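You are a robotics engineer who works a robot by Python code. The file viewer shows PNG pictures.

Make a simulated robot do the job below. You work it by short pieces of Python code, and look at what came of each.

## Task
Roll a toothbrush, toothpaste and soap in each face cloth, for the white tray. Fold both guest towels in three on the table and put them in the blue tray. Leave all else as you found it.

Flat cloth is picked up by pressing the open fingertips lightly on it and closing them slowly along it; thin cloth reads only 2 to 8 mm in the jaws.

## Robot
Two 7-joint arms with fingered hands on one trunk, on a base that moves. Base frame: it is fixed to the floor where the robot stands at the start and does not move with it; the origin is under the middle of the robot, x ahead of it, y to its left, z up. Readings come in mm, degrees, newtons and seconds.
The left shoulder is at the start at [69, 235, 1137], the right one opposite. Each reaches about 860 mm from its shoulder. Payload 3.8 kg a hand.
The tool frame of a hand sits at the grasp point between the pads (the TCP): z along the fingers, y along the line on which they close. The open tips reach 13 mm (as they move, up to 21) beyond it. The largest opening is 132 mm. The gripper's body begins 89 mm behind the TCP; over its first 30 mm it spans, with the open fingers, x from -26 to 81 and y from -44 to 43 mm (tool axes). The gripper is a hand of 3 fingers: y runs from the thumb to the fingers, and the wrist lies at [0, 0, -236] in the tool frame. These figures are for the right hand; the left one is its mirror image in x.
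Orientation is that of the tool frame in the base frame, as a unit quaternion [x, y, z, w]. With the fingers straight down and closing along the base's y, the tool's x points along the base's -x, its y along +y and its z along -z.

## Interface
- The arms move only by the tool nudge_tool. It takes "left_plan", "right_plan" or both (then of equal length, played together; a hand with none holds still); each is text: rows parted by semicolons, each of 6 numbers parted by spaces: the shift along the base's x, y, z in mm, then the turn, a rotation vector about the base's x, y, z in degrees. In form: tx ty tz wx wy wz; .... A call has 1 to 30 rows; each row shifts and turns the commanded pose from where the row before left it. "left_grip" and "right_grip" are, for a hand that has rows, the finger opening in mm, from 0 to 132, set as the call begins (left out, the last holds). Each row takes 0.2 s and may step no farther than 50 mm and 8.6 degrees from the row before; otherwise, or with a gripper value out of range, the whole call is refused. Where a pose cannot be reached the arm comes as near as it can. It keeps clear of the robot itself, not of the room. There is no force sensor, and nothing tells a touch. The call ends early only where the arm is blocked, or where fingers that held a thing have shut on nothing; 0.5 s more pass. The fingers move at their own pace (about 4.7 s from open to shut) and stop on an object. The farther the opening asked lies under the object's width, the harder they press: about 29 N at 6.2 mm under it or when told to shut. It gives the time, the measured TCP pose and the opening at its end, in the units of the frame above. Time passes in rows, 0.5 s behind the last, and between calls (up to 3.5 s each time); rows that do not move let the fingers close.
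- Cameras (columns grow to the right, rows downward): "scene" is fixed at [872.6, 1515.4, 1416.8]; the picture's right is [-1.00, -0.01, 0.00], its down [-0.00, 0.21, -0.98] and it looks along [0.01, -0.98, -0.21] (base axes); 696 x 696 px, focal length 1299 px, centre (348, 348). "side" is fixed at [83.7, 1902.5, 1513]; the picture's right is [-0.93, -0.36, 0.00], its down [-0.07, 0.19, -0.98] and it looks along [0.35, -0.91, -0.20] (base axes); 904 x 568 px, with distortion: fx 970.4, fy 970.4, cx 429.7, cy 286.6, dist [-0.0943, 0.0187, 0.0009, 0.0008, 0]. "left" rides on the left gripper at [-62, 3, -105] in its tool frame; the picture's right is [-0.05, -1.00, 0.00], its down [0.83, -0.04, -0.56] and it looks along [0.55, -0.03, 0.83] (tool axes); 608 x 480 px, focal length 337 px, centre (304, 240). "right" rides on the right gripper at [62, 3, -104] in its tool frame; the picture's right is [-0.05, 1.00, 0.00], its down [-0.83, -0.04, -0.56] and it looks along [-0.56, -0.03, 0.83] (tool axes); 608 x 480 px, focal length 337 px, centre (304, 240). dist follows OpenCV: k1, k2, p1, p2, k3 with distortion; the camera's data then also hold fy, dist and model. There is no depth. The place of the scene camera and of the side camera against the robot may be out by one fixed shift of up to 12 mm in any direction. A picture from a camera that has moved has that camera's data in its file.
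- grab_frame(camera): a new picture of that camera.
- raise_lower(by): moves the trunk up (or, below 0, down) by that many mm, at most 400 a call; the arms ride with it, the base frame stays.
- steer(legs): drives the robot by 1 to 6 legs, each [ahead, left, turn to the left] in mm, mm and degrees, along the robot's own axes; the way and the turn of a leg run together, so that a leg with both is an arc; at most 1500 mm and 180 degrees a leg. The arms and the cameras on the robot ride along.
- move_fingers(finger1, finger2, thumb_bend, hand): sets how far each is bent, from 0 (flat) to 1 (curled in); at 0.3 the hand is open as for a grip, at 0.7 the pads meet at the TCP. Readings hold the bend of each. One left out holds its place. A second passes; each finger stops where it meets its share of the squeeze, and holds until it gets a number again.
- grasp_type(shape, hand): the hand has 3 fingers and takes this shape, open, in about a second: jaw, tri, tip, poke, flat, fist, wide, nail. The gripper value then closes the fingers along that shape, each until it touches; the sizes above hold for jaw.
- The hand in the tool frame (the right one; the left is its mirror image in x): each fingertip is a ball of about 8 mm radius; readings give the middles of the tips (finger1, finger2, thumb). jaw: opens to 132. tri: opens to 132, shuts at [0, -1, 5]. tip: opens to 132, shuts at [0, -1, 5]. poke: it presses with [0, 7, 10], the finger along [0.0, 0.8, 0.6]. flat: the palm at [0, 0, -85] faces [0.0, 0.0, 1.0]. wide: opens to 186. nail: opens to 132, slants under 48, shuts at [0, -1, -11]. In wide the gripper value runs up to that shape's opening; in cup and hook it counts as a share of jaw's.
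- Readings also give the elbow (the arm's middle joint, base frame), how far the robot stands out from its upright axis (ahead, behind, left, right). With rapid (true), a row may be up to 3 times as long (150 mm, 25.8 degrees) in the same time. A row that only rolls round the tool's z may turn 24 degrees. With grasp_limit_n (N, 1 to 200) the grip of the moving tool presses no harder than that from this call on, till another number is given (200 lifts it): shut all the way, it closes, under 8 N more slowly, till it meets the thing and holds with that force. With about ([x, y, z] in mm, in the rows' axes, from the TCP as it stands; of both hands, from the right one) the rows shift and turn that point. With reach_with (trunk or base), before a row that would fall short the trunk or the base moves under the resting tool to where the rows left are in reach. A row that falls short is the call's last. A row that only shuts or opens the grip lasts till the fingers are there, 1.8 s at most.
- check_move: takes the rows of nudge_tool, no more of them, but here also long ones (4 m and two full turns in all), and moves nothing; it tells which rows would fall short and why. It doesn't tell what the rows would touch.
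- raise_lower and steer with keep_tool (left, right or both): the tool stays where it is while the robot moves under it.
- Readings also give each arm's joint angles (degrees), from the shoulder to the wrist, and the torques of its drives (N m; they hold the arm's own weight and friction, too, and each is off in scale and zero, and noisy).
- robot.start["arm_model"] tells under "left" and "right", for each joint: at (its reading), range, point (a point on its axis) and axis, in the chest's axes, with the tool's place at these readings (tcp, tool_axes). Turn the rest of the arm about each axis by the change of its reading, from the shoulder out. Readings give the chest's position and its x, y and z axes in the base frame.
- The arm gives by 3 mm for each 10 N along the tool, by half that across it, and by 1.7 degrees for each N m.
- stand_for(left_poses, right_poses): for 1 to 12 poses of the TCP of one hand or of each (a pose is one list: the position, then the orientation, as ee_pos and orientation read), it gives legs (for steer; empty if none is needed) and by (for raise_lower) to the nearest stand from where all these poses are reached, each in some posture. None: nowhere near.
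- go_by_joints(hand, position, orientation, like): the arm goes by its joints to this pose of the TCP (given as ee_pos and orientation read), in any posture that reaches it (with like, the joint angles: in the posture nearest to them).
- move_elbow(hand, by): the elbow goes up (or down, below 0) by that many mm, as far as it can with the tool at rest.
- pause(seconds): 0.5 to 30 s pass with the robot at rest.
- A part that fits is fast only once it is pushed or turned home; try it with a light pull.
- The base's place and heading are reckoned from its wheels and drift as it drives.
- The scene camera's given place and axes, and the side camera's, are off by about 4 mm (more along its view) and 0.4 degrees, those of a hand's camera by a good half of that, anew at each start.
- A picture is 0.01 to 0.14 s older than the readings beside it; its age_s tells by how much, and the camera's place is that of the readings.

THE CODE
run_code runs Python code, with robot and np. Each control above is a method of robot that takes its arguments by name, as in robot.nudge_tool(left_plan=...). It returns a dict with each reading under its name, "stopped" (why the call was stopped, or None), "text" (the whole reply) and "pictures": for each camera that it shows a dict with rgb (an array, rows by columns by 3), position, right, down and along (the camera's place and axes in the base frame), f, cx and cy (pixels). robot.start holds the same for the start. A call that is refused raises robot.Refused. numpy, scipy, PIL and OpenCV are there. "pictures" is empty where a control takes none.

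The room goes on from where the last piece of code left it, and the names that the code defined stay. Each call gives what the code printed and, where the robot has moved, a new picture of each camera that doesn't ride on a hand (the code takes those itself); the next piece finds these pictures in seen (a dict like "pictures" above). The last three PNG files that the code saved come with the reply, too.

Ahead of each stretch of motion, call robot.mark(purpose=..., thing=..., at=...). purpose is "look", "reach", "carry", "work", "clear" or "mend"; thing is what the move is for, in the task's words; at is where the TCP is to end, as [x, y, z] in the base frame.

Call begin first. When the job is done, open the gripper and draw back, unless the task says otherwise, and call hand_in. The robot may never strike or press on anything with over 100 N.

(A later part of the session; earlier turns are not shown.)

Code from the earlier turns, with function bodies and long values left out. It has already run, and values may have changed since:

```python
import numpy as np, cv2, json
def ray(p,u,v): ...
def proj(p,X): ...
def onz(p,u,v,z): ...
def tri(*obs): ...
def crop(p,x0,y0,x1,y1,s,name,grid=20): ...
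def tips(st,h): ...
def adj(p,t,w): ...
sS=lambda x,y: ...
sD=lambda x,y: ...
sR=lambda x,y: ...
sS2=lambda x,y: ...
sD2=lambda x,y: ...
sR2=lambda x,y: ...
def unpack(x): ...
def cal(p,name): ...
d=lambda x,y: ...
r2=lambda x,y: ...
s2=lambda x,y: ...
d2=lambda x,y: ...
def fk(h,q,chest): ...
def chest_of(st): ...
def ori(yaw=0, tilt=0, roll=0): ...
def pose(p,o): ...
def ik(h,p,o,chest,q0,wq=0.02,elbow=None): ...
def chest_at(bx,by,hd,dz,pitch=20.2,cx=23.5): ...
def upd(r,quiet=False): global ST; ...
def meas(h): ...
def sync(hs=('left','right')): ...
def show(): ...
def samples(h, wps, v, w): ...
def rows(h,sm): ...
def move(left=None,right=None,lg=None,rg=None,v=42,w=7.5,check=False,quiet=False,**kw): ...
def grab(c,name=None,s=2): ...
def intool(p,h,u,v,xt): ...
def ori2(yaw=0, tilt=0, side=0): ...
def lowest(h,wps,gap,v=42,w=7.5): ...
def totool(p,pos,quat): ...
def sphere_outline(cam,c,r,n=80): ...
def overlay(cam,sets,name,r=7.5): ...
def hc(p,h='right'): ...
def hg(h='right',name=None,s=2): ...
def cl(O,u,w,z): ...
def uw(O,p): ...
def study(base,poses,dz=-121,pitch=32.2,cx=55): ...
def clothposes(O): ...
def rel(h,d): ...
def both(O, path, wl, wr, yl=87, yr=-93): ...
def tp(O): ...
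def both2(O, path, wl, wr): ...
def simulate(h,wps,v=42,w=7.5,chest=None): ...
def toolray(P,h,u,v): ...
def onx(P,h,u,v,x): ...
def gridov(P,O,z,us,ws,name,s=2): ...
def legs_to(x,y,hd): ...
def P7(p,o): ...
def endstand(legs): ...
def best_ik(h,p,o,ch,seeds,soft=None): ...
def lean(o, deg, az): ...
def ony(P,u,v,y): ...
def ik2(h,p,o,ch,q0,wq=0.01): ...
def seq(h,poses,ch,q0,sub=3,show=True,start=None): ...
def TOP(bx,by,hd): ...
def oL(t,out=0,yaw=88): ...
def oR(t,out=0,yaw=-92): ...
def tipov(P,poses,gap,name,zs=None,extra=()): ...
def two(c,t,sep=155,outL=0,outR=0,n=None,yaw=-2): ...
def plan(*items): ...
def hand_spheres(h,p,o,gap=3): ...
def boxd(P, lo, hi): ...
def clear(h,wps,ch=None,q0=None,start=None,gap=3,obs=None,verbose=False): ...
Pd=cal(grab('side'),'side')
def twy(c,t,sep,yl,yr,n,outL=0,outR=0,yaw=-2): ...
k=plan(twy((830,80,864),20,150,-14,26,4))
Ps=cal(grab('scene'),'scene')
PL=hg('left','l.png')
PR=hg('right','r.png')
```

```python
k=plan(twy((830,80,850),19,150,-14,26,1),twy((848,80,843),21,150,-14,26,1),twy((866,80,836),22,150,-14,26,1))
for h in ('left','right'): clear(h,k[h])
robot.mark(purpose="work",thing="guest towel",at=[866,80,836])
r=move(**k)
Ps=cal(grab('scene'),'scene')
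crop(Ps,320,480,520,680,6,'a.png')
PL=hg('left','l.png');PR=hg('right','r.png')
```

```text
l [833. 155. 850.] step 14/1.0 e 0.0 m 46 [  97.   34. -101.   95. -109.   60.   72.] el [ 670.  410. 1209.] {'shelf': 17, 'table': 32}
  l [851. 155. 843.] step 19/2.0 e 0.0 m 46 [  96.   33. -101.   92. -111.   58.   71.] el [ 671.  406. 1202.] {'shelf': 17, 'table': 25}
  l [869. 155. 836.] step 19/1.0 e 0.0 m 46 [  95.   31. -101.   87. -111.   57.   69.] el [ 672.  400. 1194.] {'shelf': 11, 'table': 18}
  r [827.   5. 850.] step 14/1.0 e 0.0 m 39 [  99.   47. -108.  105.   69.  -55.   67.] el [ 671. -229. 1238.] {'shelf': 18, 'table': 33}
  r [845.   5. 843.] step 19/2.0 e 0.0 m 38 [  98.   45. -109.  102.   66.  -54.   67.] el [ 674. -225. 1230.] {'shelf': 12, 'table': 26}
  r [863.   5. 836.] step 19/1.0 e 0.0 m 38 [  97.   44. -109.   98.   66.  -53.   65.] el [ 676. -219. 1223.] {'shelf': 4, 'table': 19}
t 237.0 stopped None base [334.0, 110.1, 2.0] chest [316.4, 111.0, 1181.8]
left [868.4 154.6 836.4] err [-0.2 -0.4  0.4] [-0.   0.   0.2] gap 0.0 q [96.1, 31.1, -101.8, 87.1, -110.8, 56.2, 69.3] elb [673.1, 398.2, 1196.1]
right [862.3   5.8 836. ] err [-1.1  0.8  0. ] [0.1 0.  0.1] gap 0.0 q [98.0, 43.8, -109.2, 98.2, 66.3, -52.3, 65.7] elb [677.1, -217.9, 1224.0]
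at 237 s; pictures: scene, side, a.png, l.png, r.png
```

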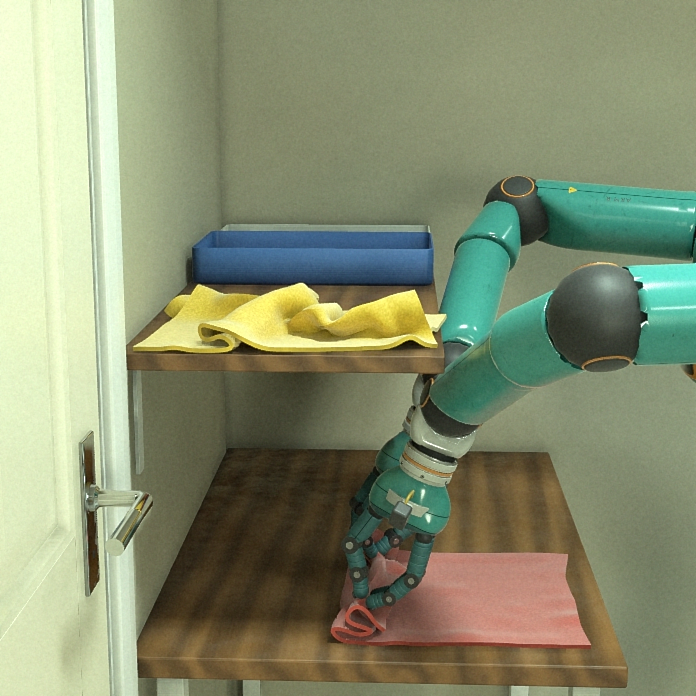

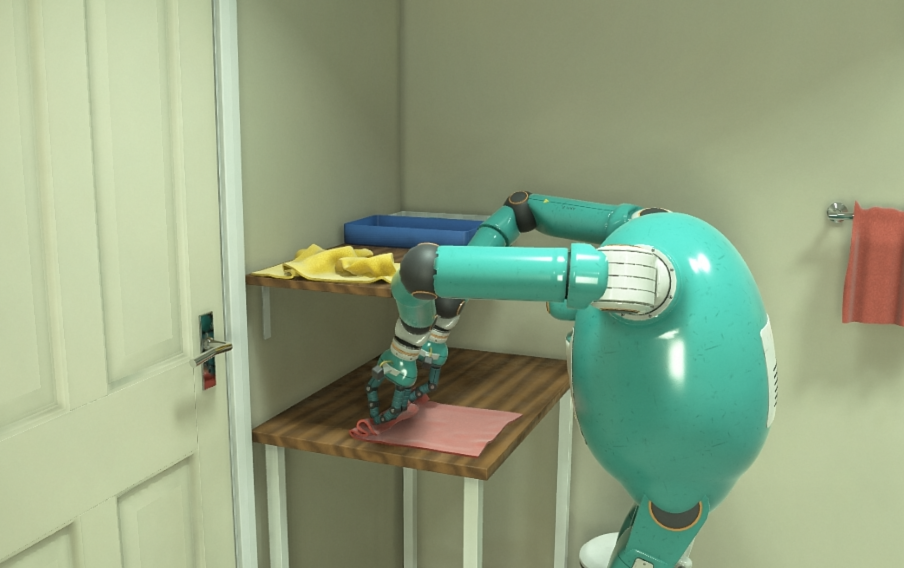

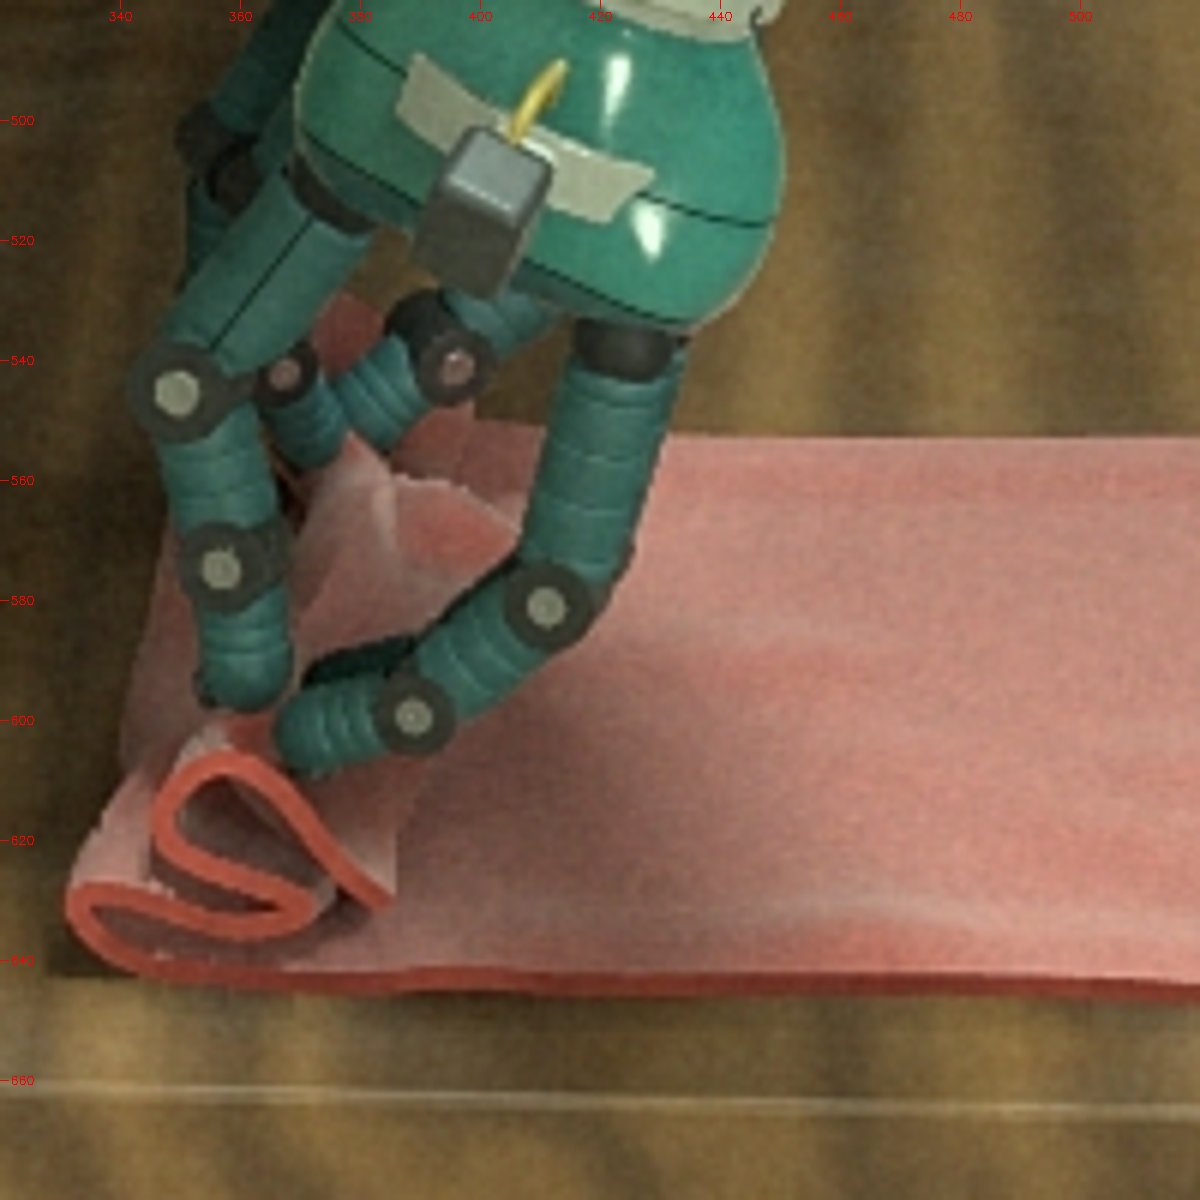

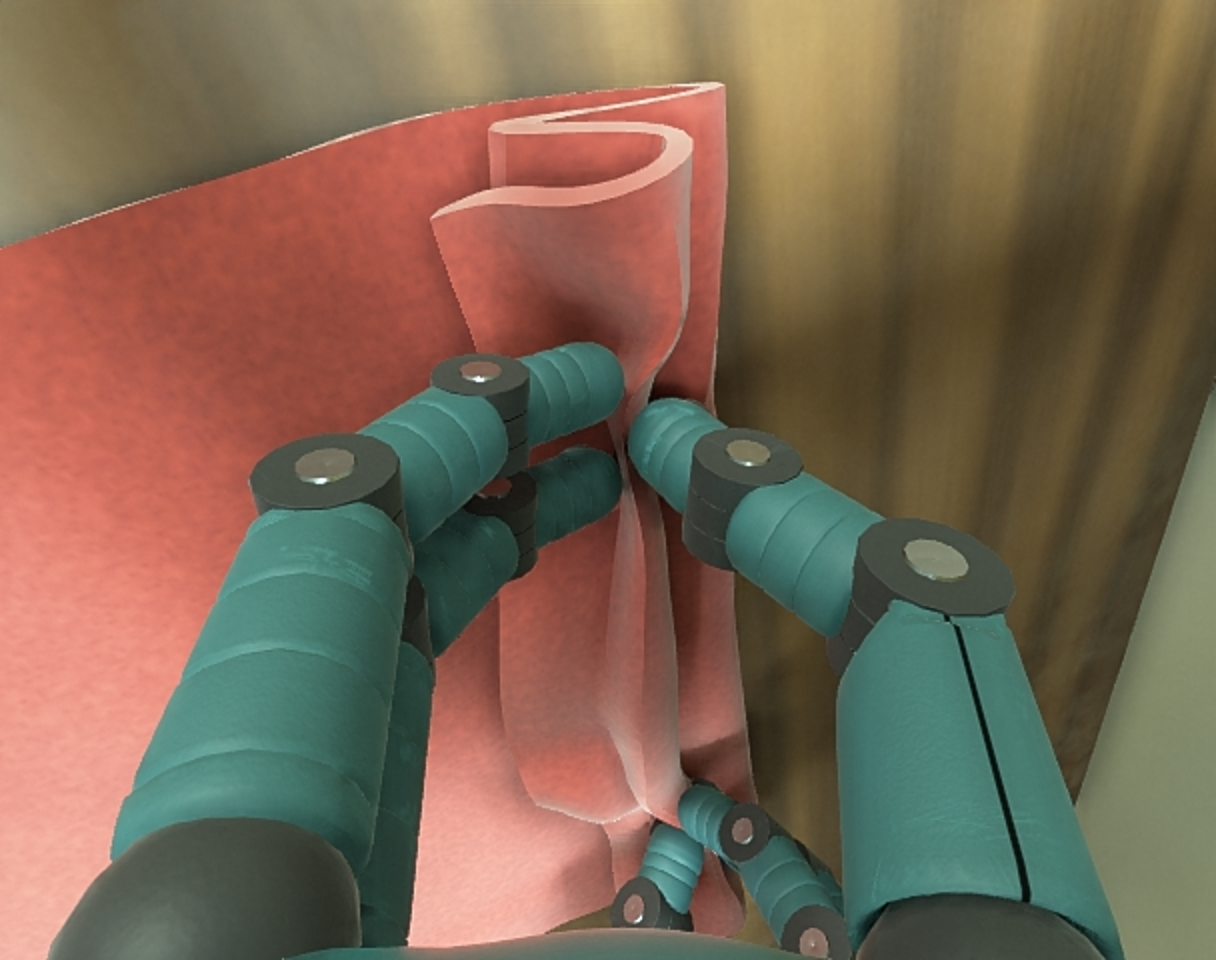

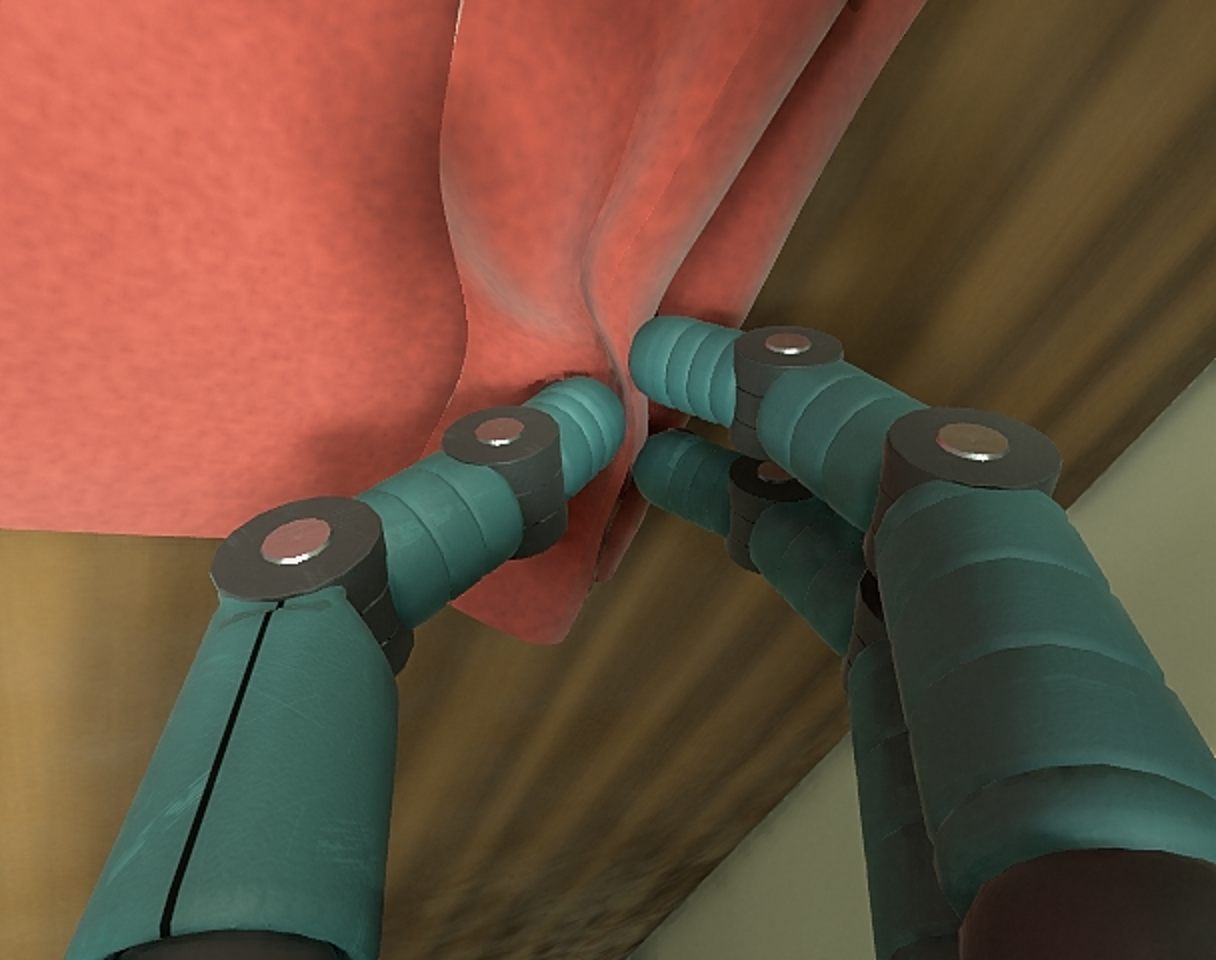

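```python
k=plan(twy((852,80,830),20,150,-14,26,1),twy((838,80,826),17,150,-12,22,1),twy((826,80,825),15,151,-10,18,1))
robot.mark(purpose="work",thing="guest towel",at=[826,80,825])
for h in ('left','right'): clear(h,k[h])
```

```text
l [855. 155. 830.] step 15/2.0 e 0.0 m 45 [  96.   31. -102.   88. -110.   57.   69.] el [ 671.  400. 1194.] {'shelf': 16, 'table': 12}
  l [841. 155. 826.] step 15/3.6 e 0.0 m 46 [  95.   31. -101.   89. -107.   58.   70.] el [ 671.  401. 1192.] {'shelf': 18, 'table': 9}
  l [829. 155. 825.] step 12/2.8 e 0.0 m 46 [  95.   32. -101.   90. -105.   59.   71.] el [ 670.  404. 1192.] {'shelf': 21, 'table': 8}
  r [849.   5. 830.] step 15/2.0 e 0.0 m 38 [  98.   44. -109.   99.   68.  -53.   65.] el [ 675. -219. 1223.] {'shelf': 10, 'table': 13}
  r [835.   5. 826.] step 15/5.0 e 0.0 m 38 [  97.   44. -109.  100.   71.  -53.   67.] el [ 675. -222. 1221.] {'shelf': 12, 'table': 10}
  r [823.   5. 825.] step 12/4.5 e 0.0 m 39 [  97.   45. -108.  101.   73.  -54.   70.] el [ 674. -225. 1220.] {'shelf': 15, 'table': 9}
at 237 s; pictures: none, as the robot has not moved
```

```python
r=move(**k)
Ps=cal(grab('scene'),'scene')
crop(Ps,320,480,520,680,6,'a.png')
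PL=hg('left','l.png');PR=hg('right','r.png')
```

```text
t 238.8 stopped None base [334.0, 110.1, 2.0] chest [317.7, 111.0, 1181.6]
left [828.6 155.4 824.6] err [-0.  -0.1 -0.4] [ 0.2 -0.1  0.1] gap 0.0 q [94.9, 31.8, -100.5, 90.3, -105.6, 59.2, 71.6] elb [672.1, 404.1, 1191.1]
right [823.7   5.3 825.7] err [0.3 0.8 0.7] [ 0.2 -0.1  0.3] gap 0.0 q [96.4, 45.3, -107.2, 101.4, 72.1, -54.4, 70.4] elb [675.0, -227.2, 1218.2]
at 239 s; pictures: scene, side, a.png, l.png, r.png
```

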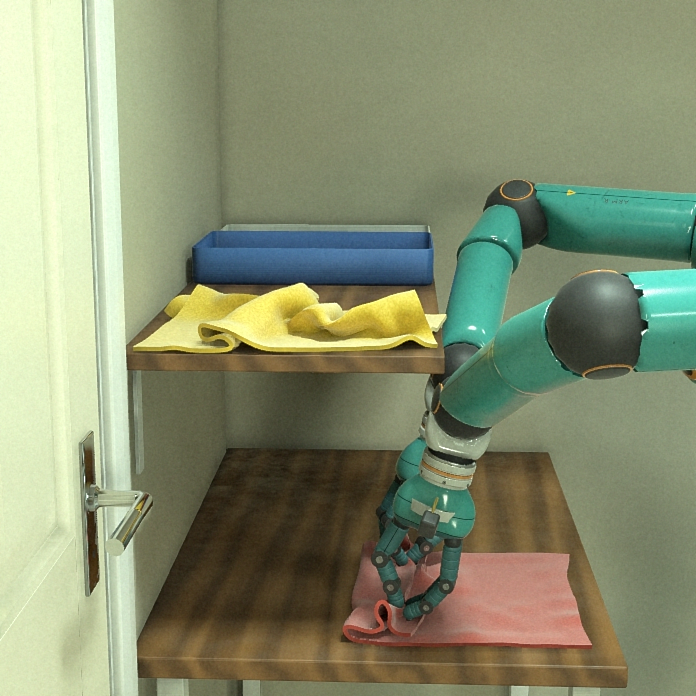

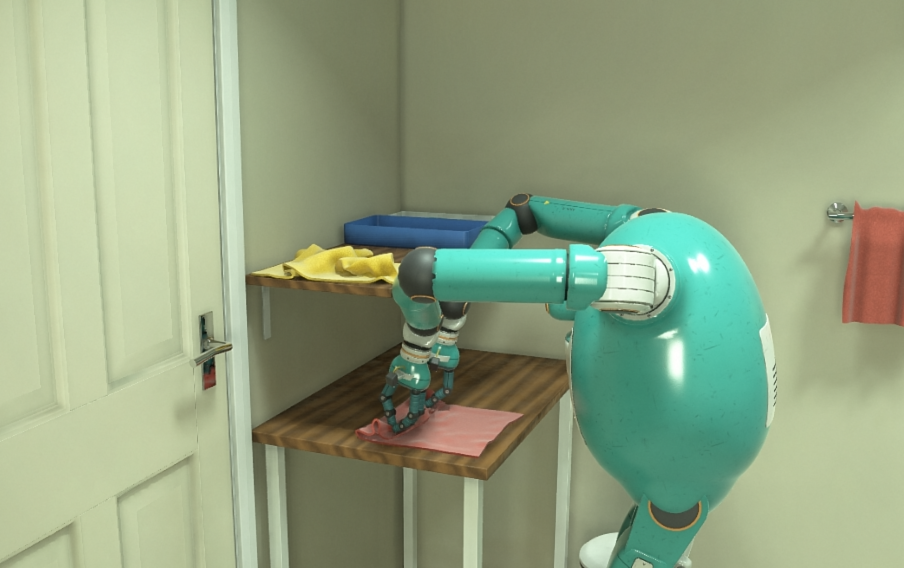

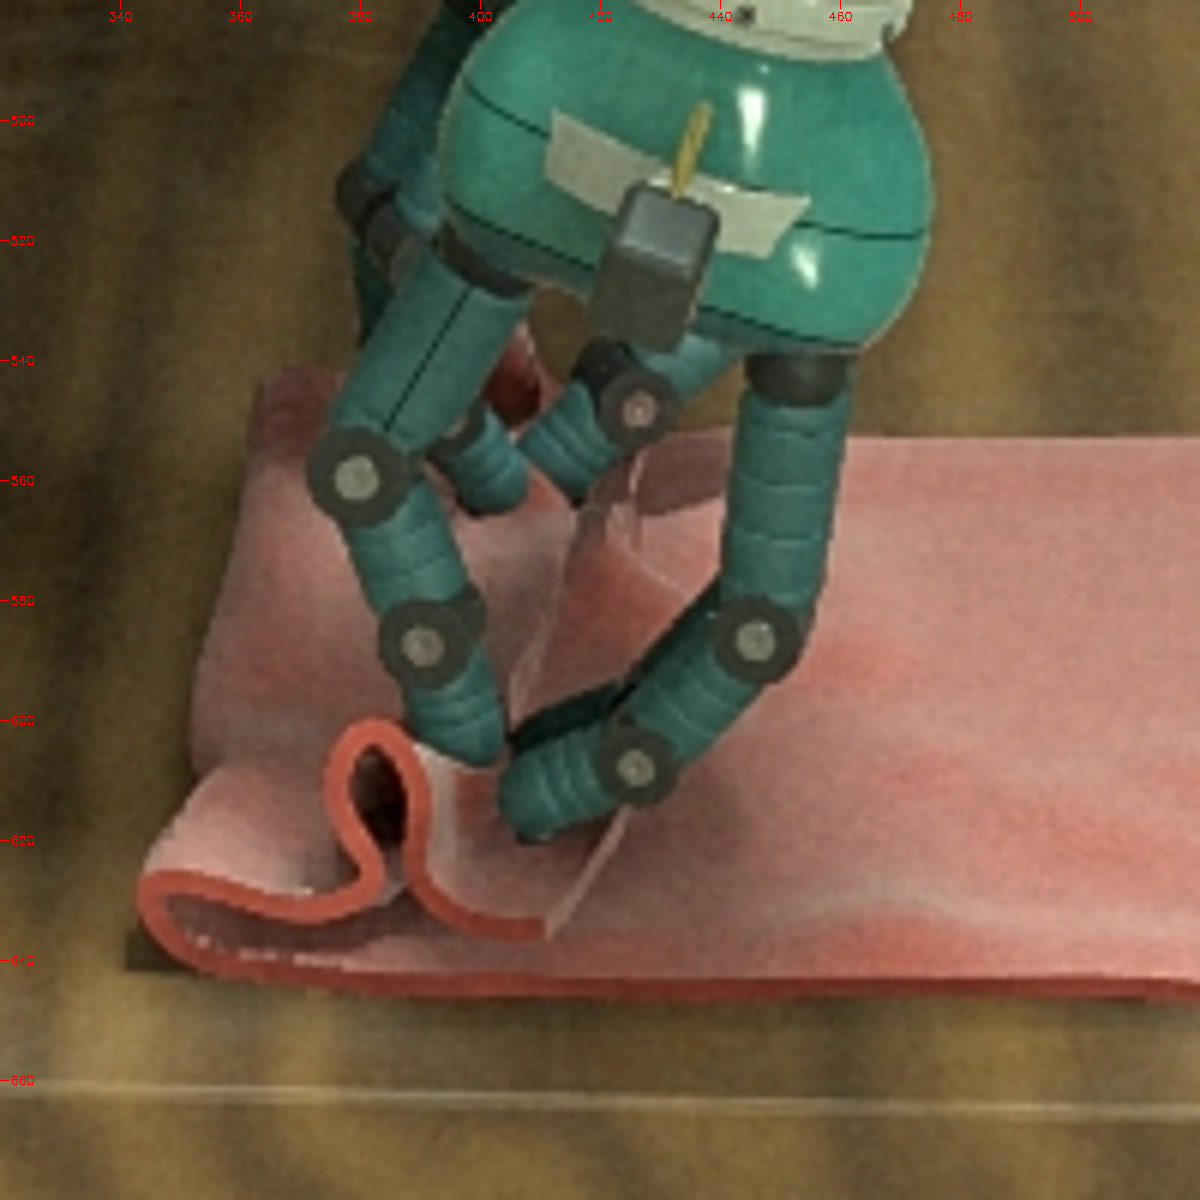

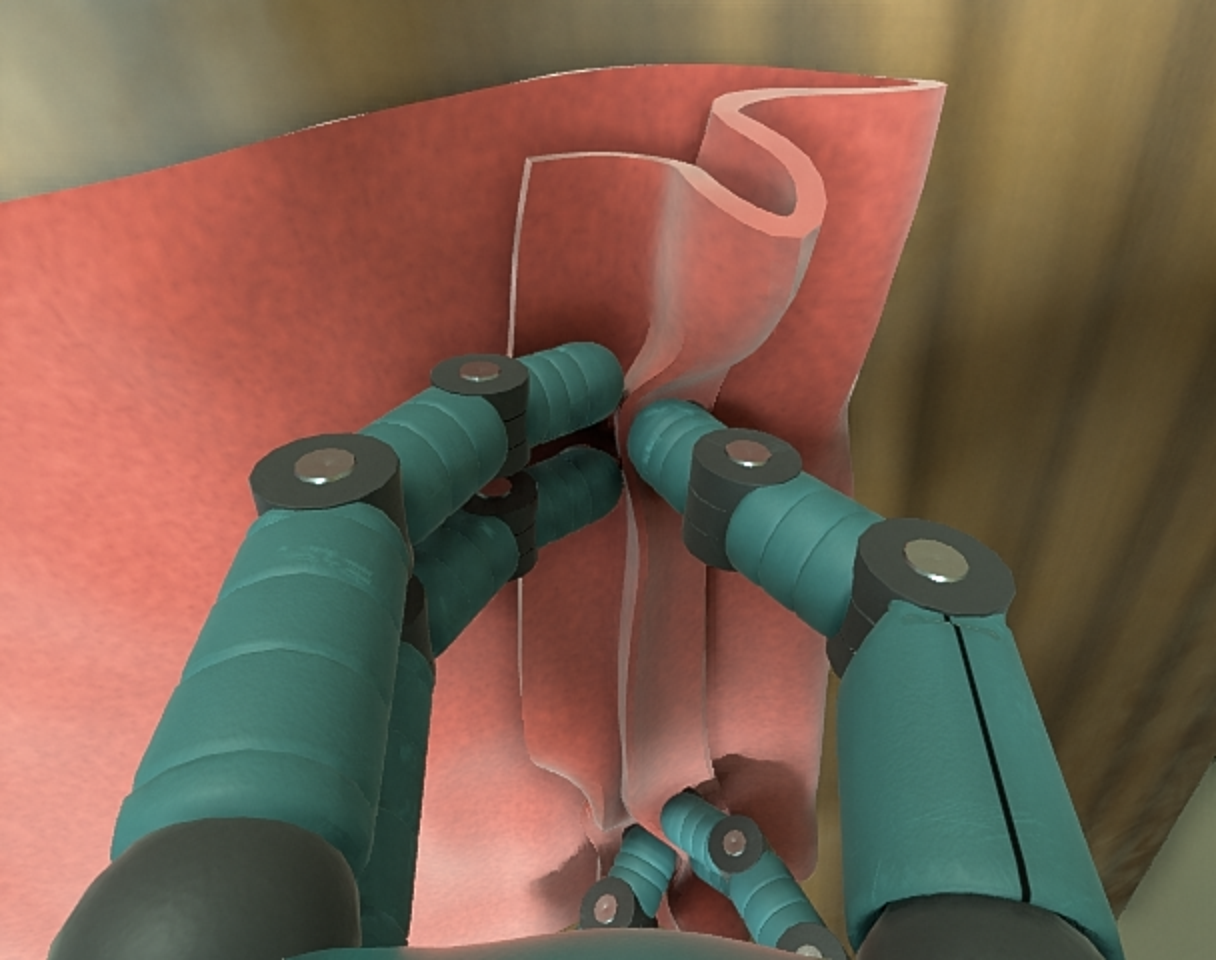

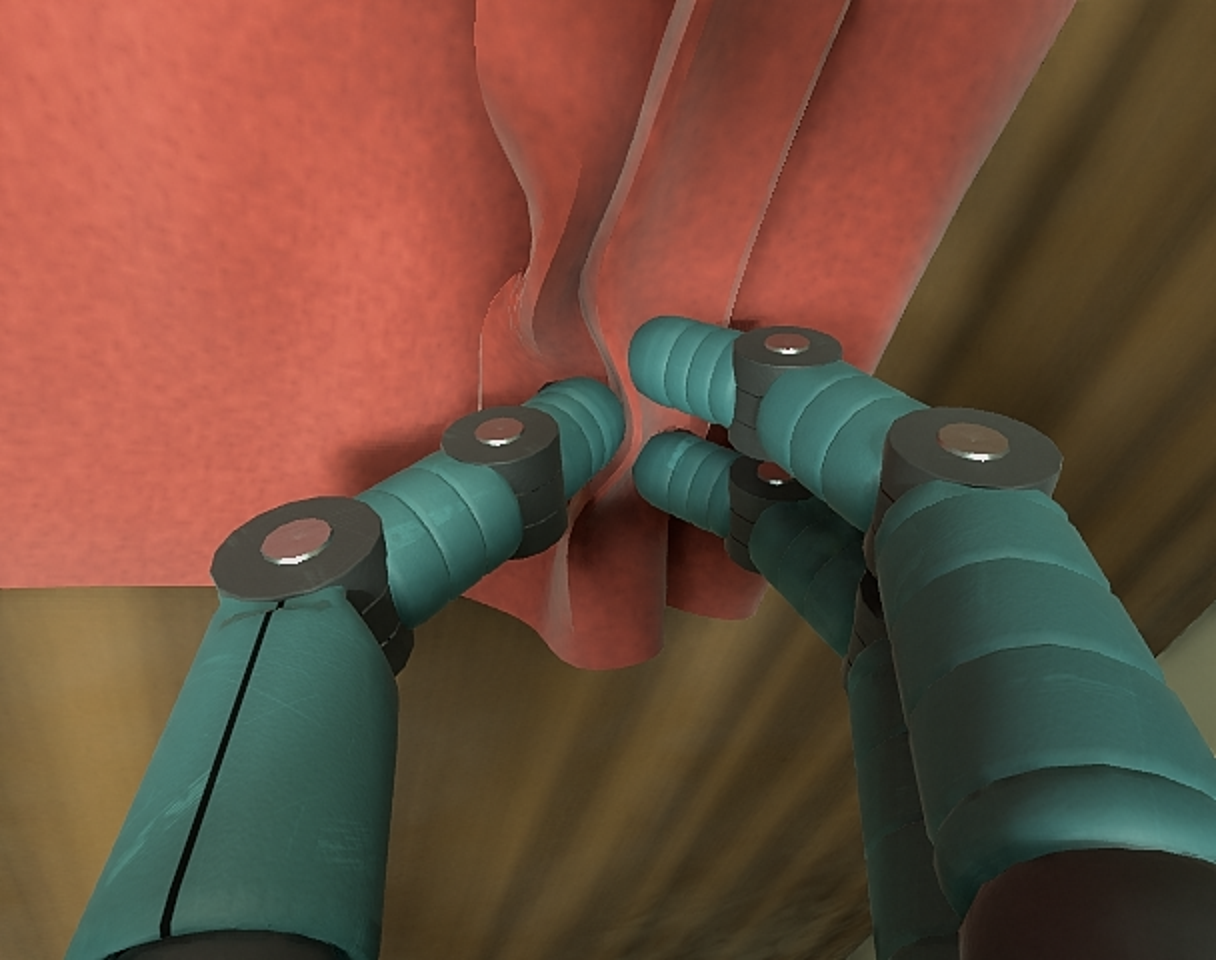

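```python
k=plan(twy((822,80,833),14,151,-10,16,1),twy((800,80,833),11,152,-6,10,2))
robot.mark(purpose="work",thing="guest towel",at=[800,80,833])
for h in ('left','right'): clear(h,k[h])
r=move(**k)
Ps=cal(grab('scene'),'scene')
crop(Ps,320,480,520,680,6,'a.png')
PL=hg('left','l.png');PR=hg('right','r.png')
```

```text
l [825. 155. 833.] step 9/1.0 e 0.0 m 47 [  96.   33. -100.   91. -104.   60.   71.] el [ 671.  407. 1196.] {'shelf': 17, 'table': 16}
  l [803. 156. 833.] step 11/2.5 e 0.0 m 48 [  95.   33.  -99.   94. -102.   61.   75.] el [ 670.  411. 1197.] {'shelf': 20, 'table': 17}
  r [819.   5. 833.] step 9/2.2 e 0.0 m 40 [  97.   46. -107.  102.   74.  -55.   71.] el [ 673. -230. 1223.] {'shelf': 11, 'table': 17}
  r [797.   4. 833.] step 11/3.4 e 0.0 m 39 [  97.   47. -106.  105.   76.  -57.   77.] el [ 671. -235. 1223.] {'shelf': 15, 'table': 17}
t 239.8 stopped None base [334.0, 110.1, 2.0] chest [317.5, 110.9, 1181.6]
left [802.  156.2 833.3] err [-0.7  0.2  0.3] [ 0.2 -0.1  0. ] gap 0.0 q [95.3, 33.4, -99.1, 94.0, -101.8, 61.6, 75.1] elb [670.1, 410.9, 1197.1]
right [797.6   5.  834.3] err [0.3 1.  1.3] [ 0.1 -0.  -0. ] gap 0.0 q [97.3, 46.8, -106.4, 104.6, 76.8, -56.2, 77.3] elb [672.1, -232.9, 1226.1]
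at 240 s; pictures: scene, side, a.png, l.png, r.png
```

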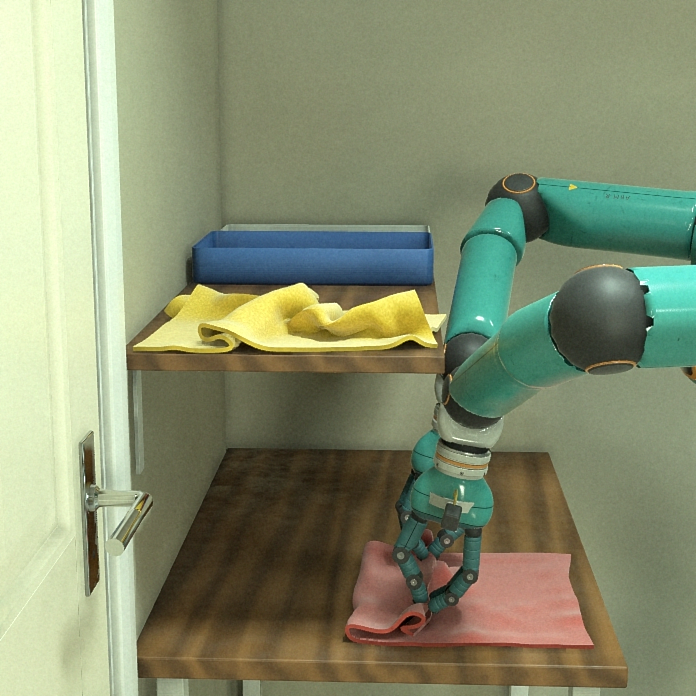

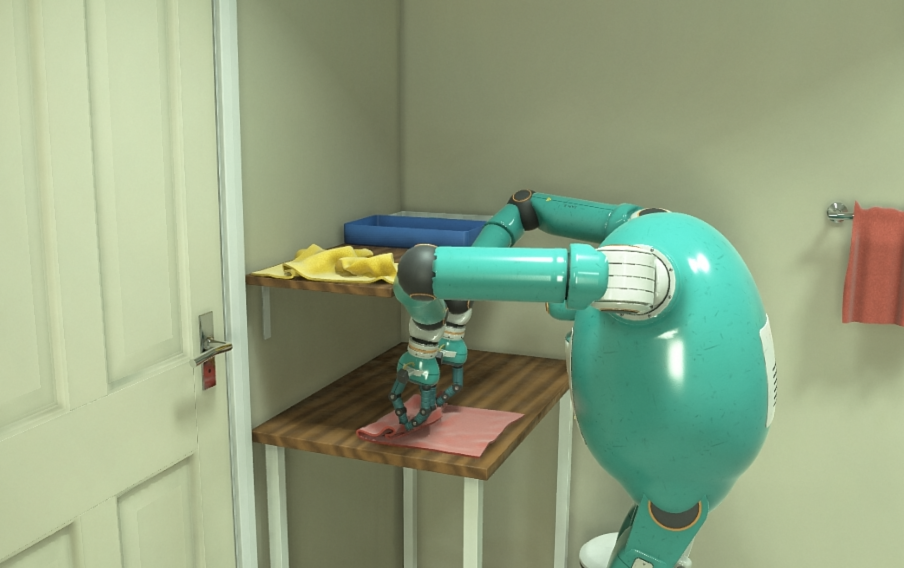

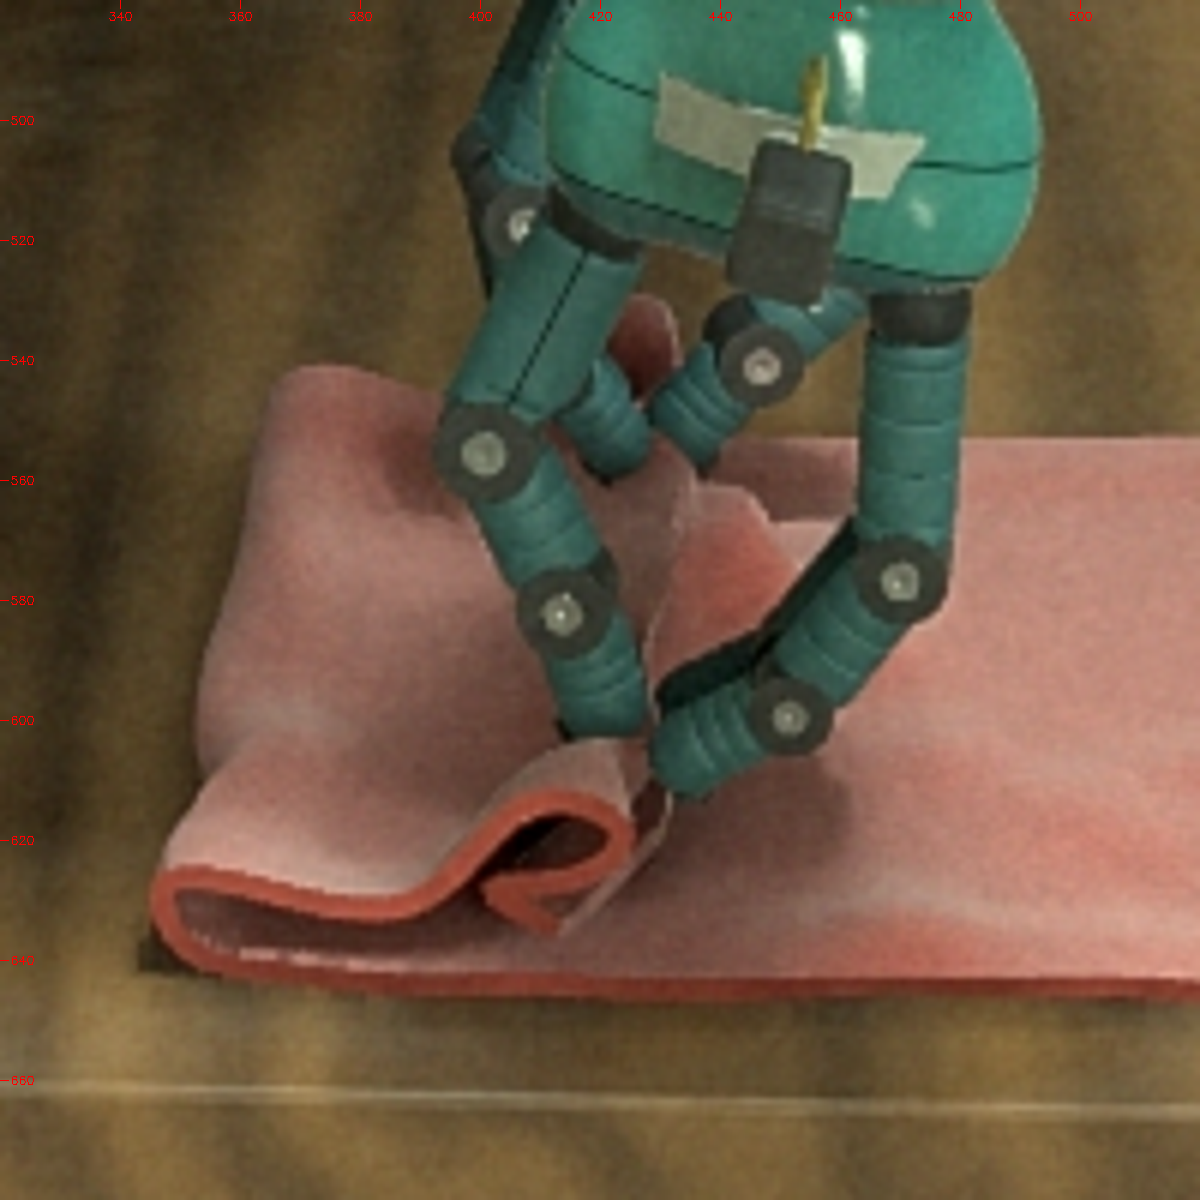

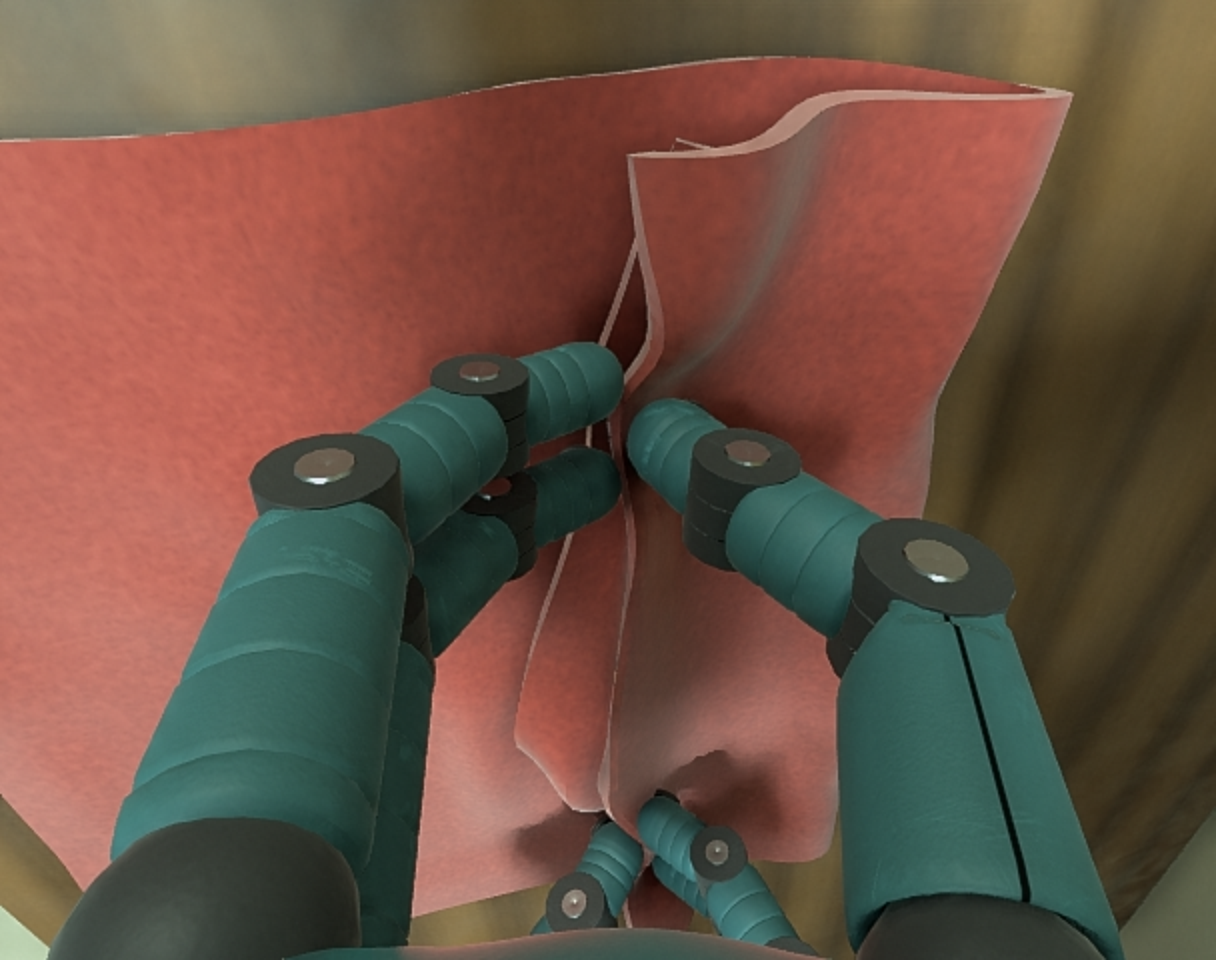

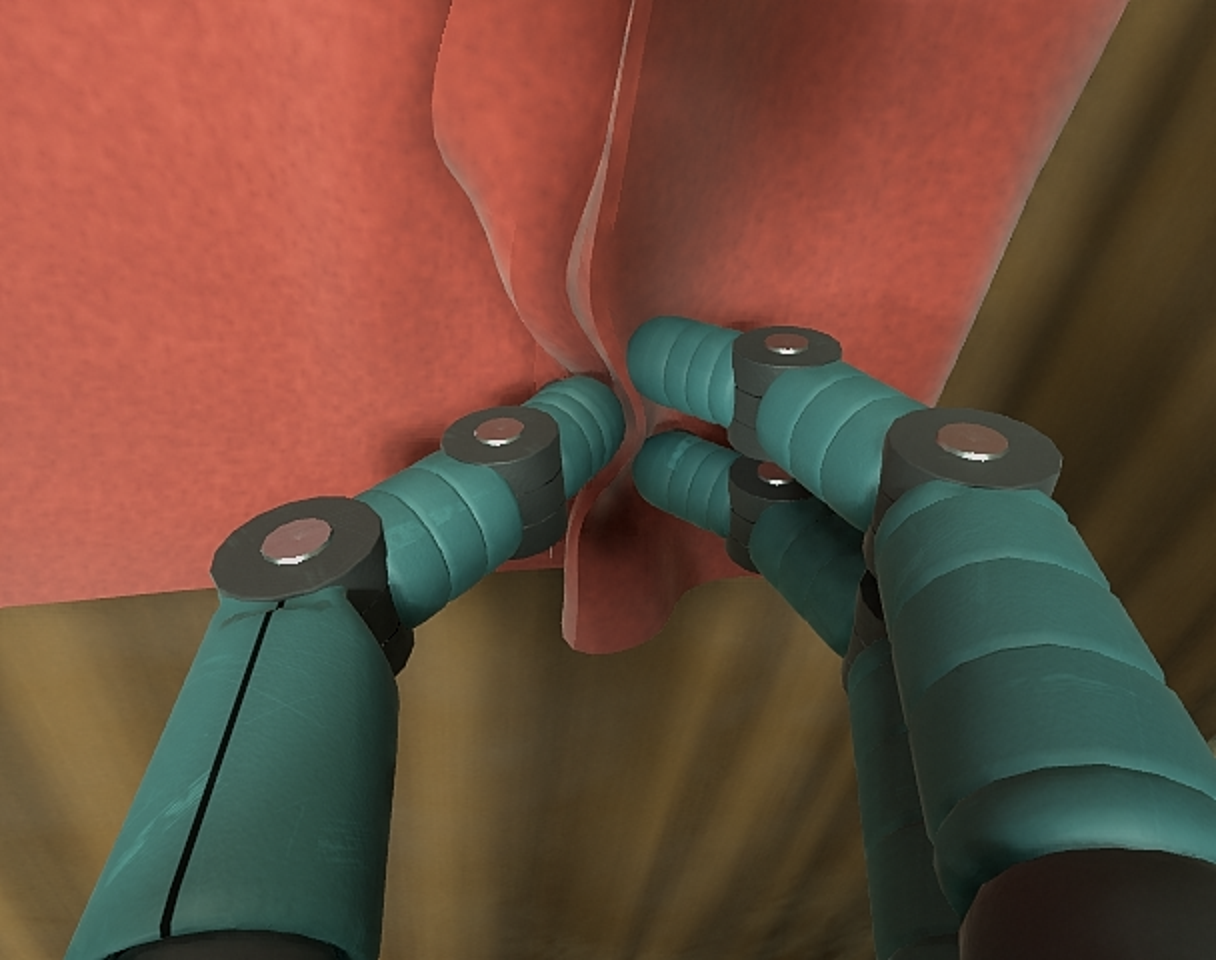

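```python
k=plan(twy((826,80,831),15,151,-10,14,2))
robot.mark(purpose="mend",thing="guest towel",at=[826,80,831])
r=move(**k)
Ps=cal(grab('scene'),'scene')
crop(Ps,320,480,520,680,6,'a.png')
PL=hg('left','l.png');PR=hg('right','r.png')
```

```text
t 240.9 stopped None base [334.0, 110.1, 2.0] chest [317.5, 111.0, 1181.6]
left [828.3 155.8 830.8] err [-0.3  0.3 -0.2] [ 0.   0.3 -0. ] gap 0.0 q [95.0, 32.4, -99.7, 90.7, -104.8, 59.7, 70.8] elb [671.1, 407.0, 1192.9]
right [824.    5.  831.7] err [0.6 0.5 0.7] [ 0.1  0.2 -0.1] gap 0.0 q [96.9, 45.6, -106.8, 101.6, 73.2, -55.1, 74.1] elb [674.0, -228.0, 1222.0]
at 241 s; pictures: scene, side, a.png, l.png, r.png
```

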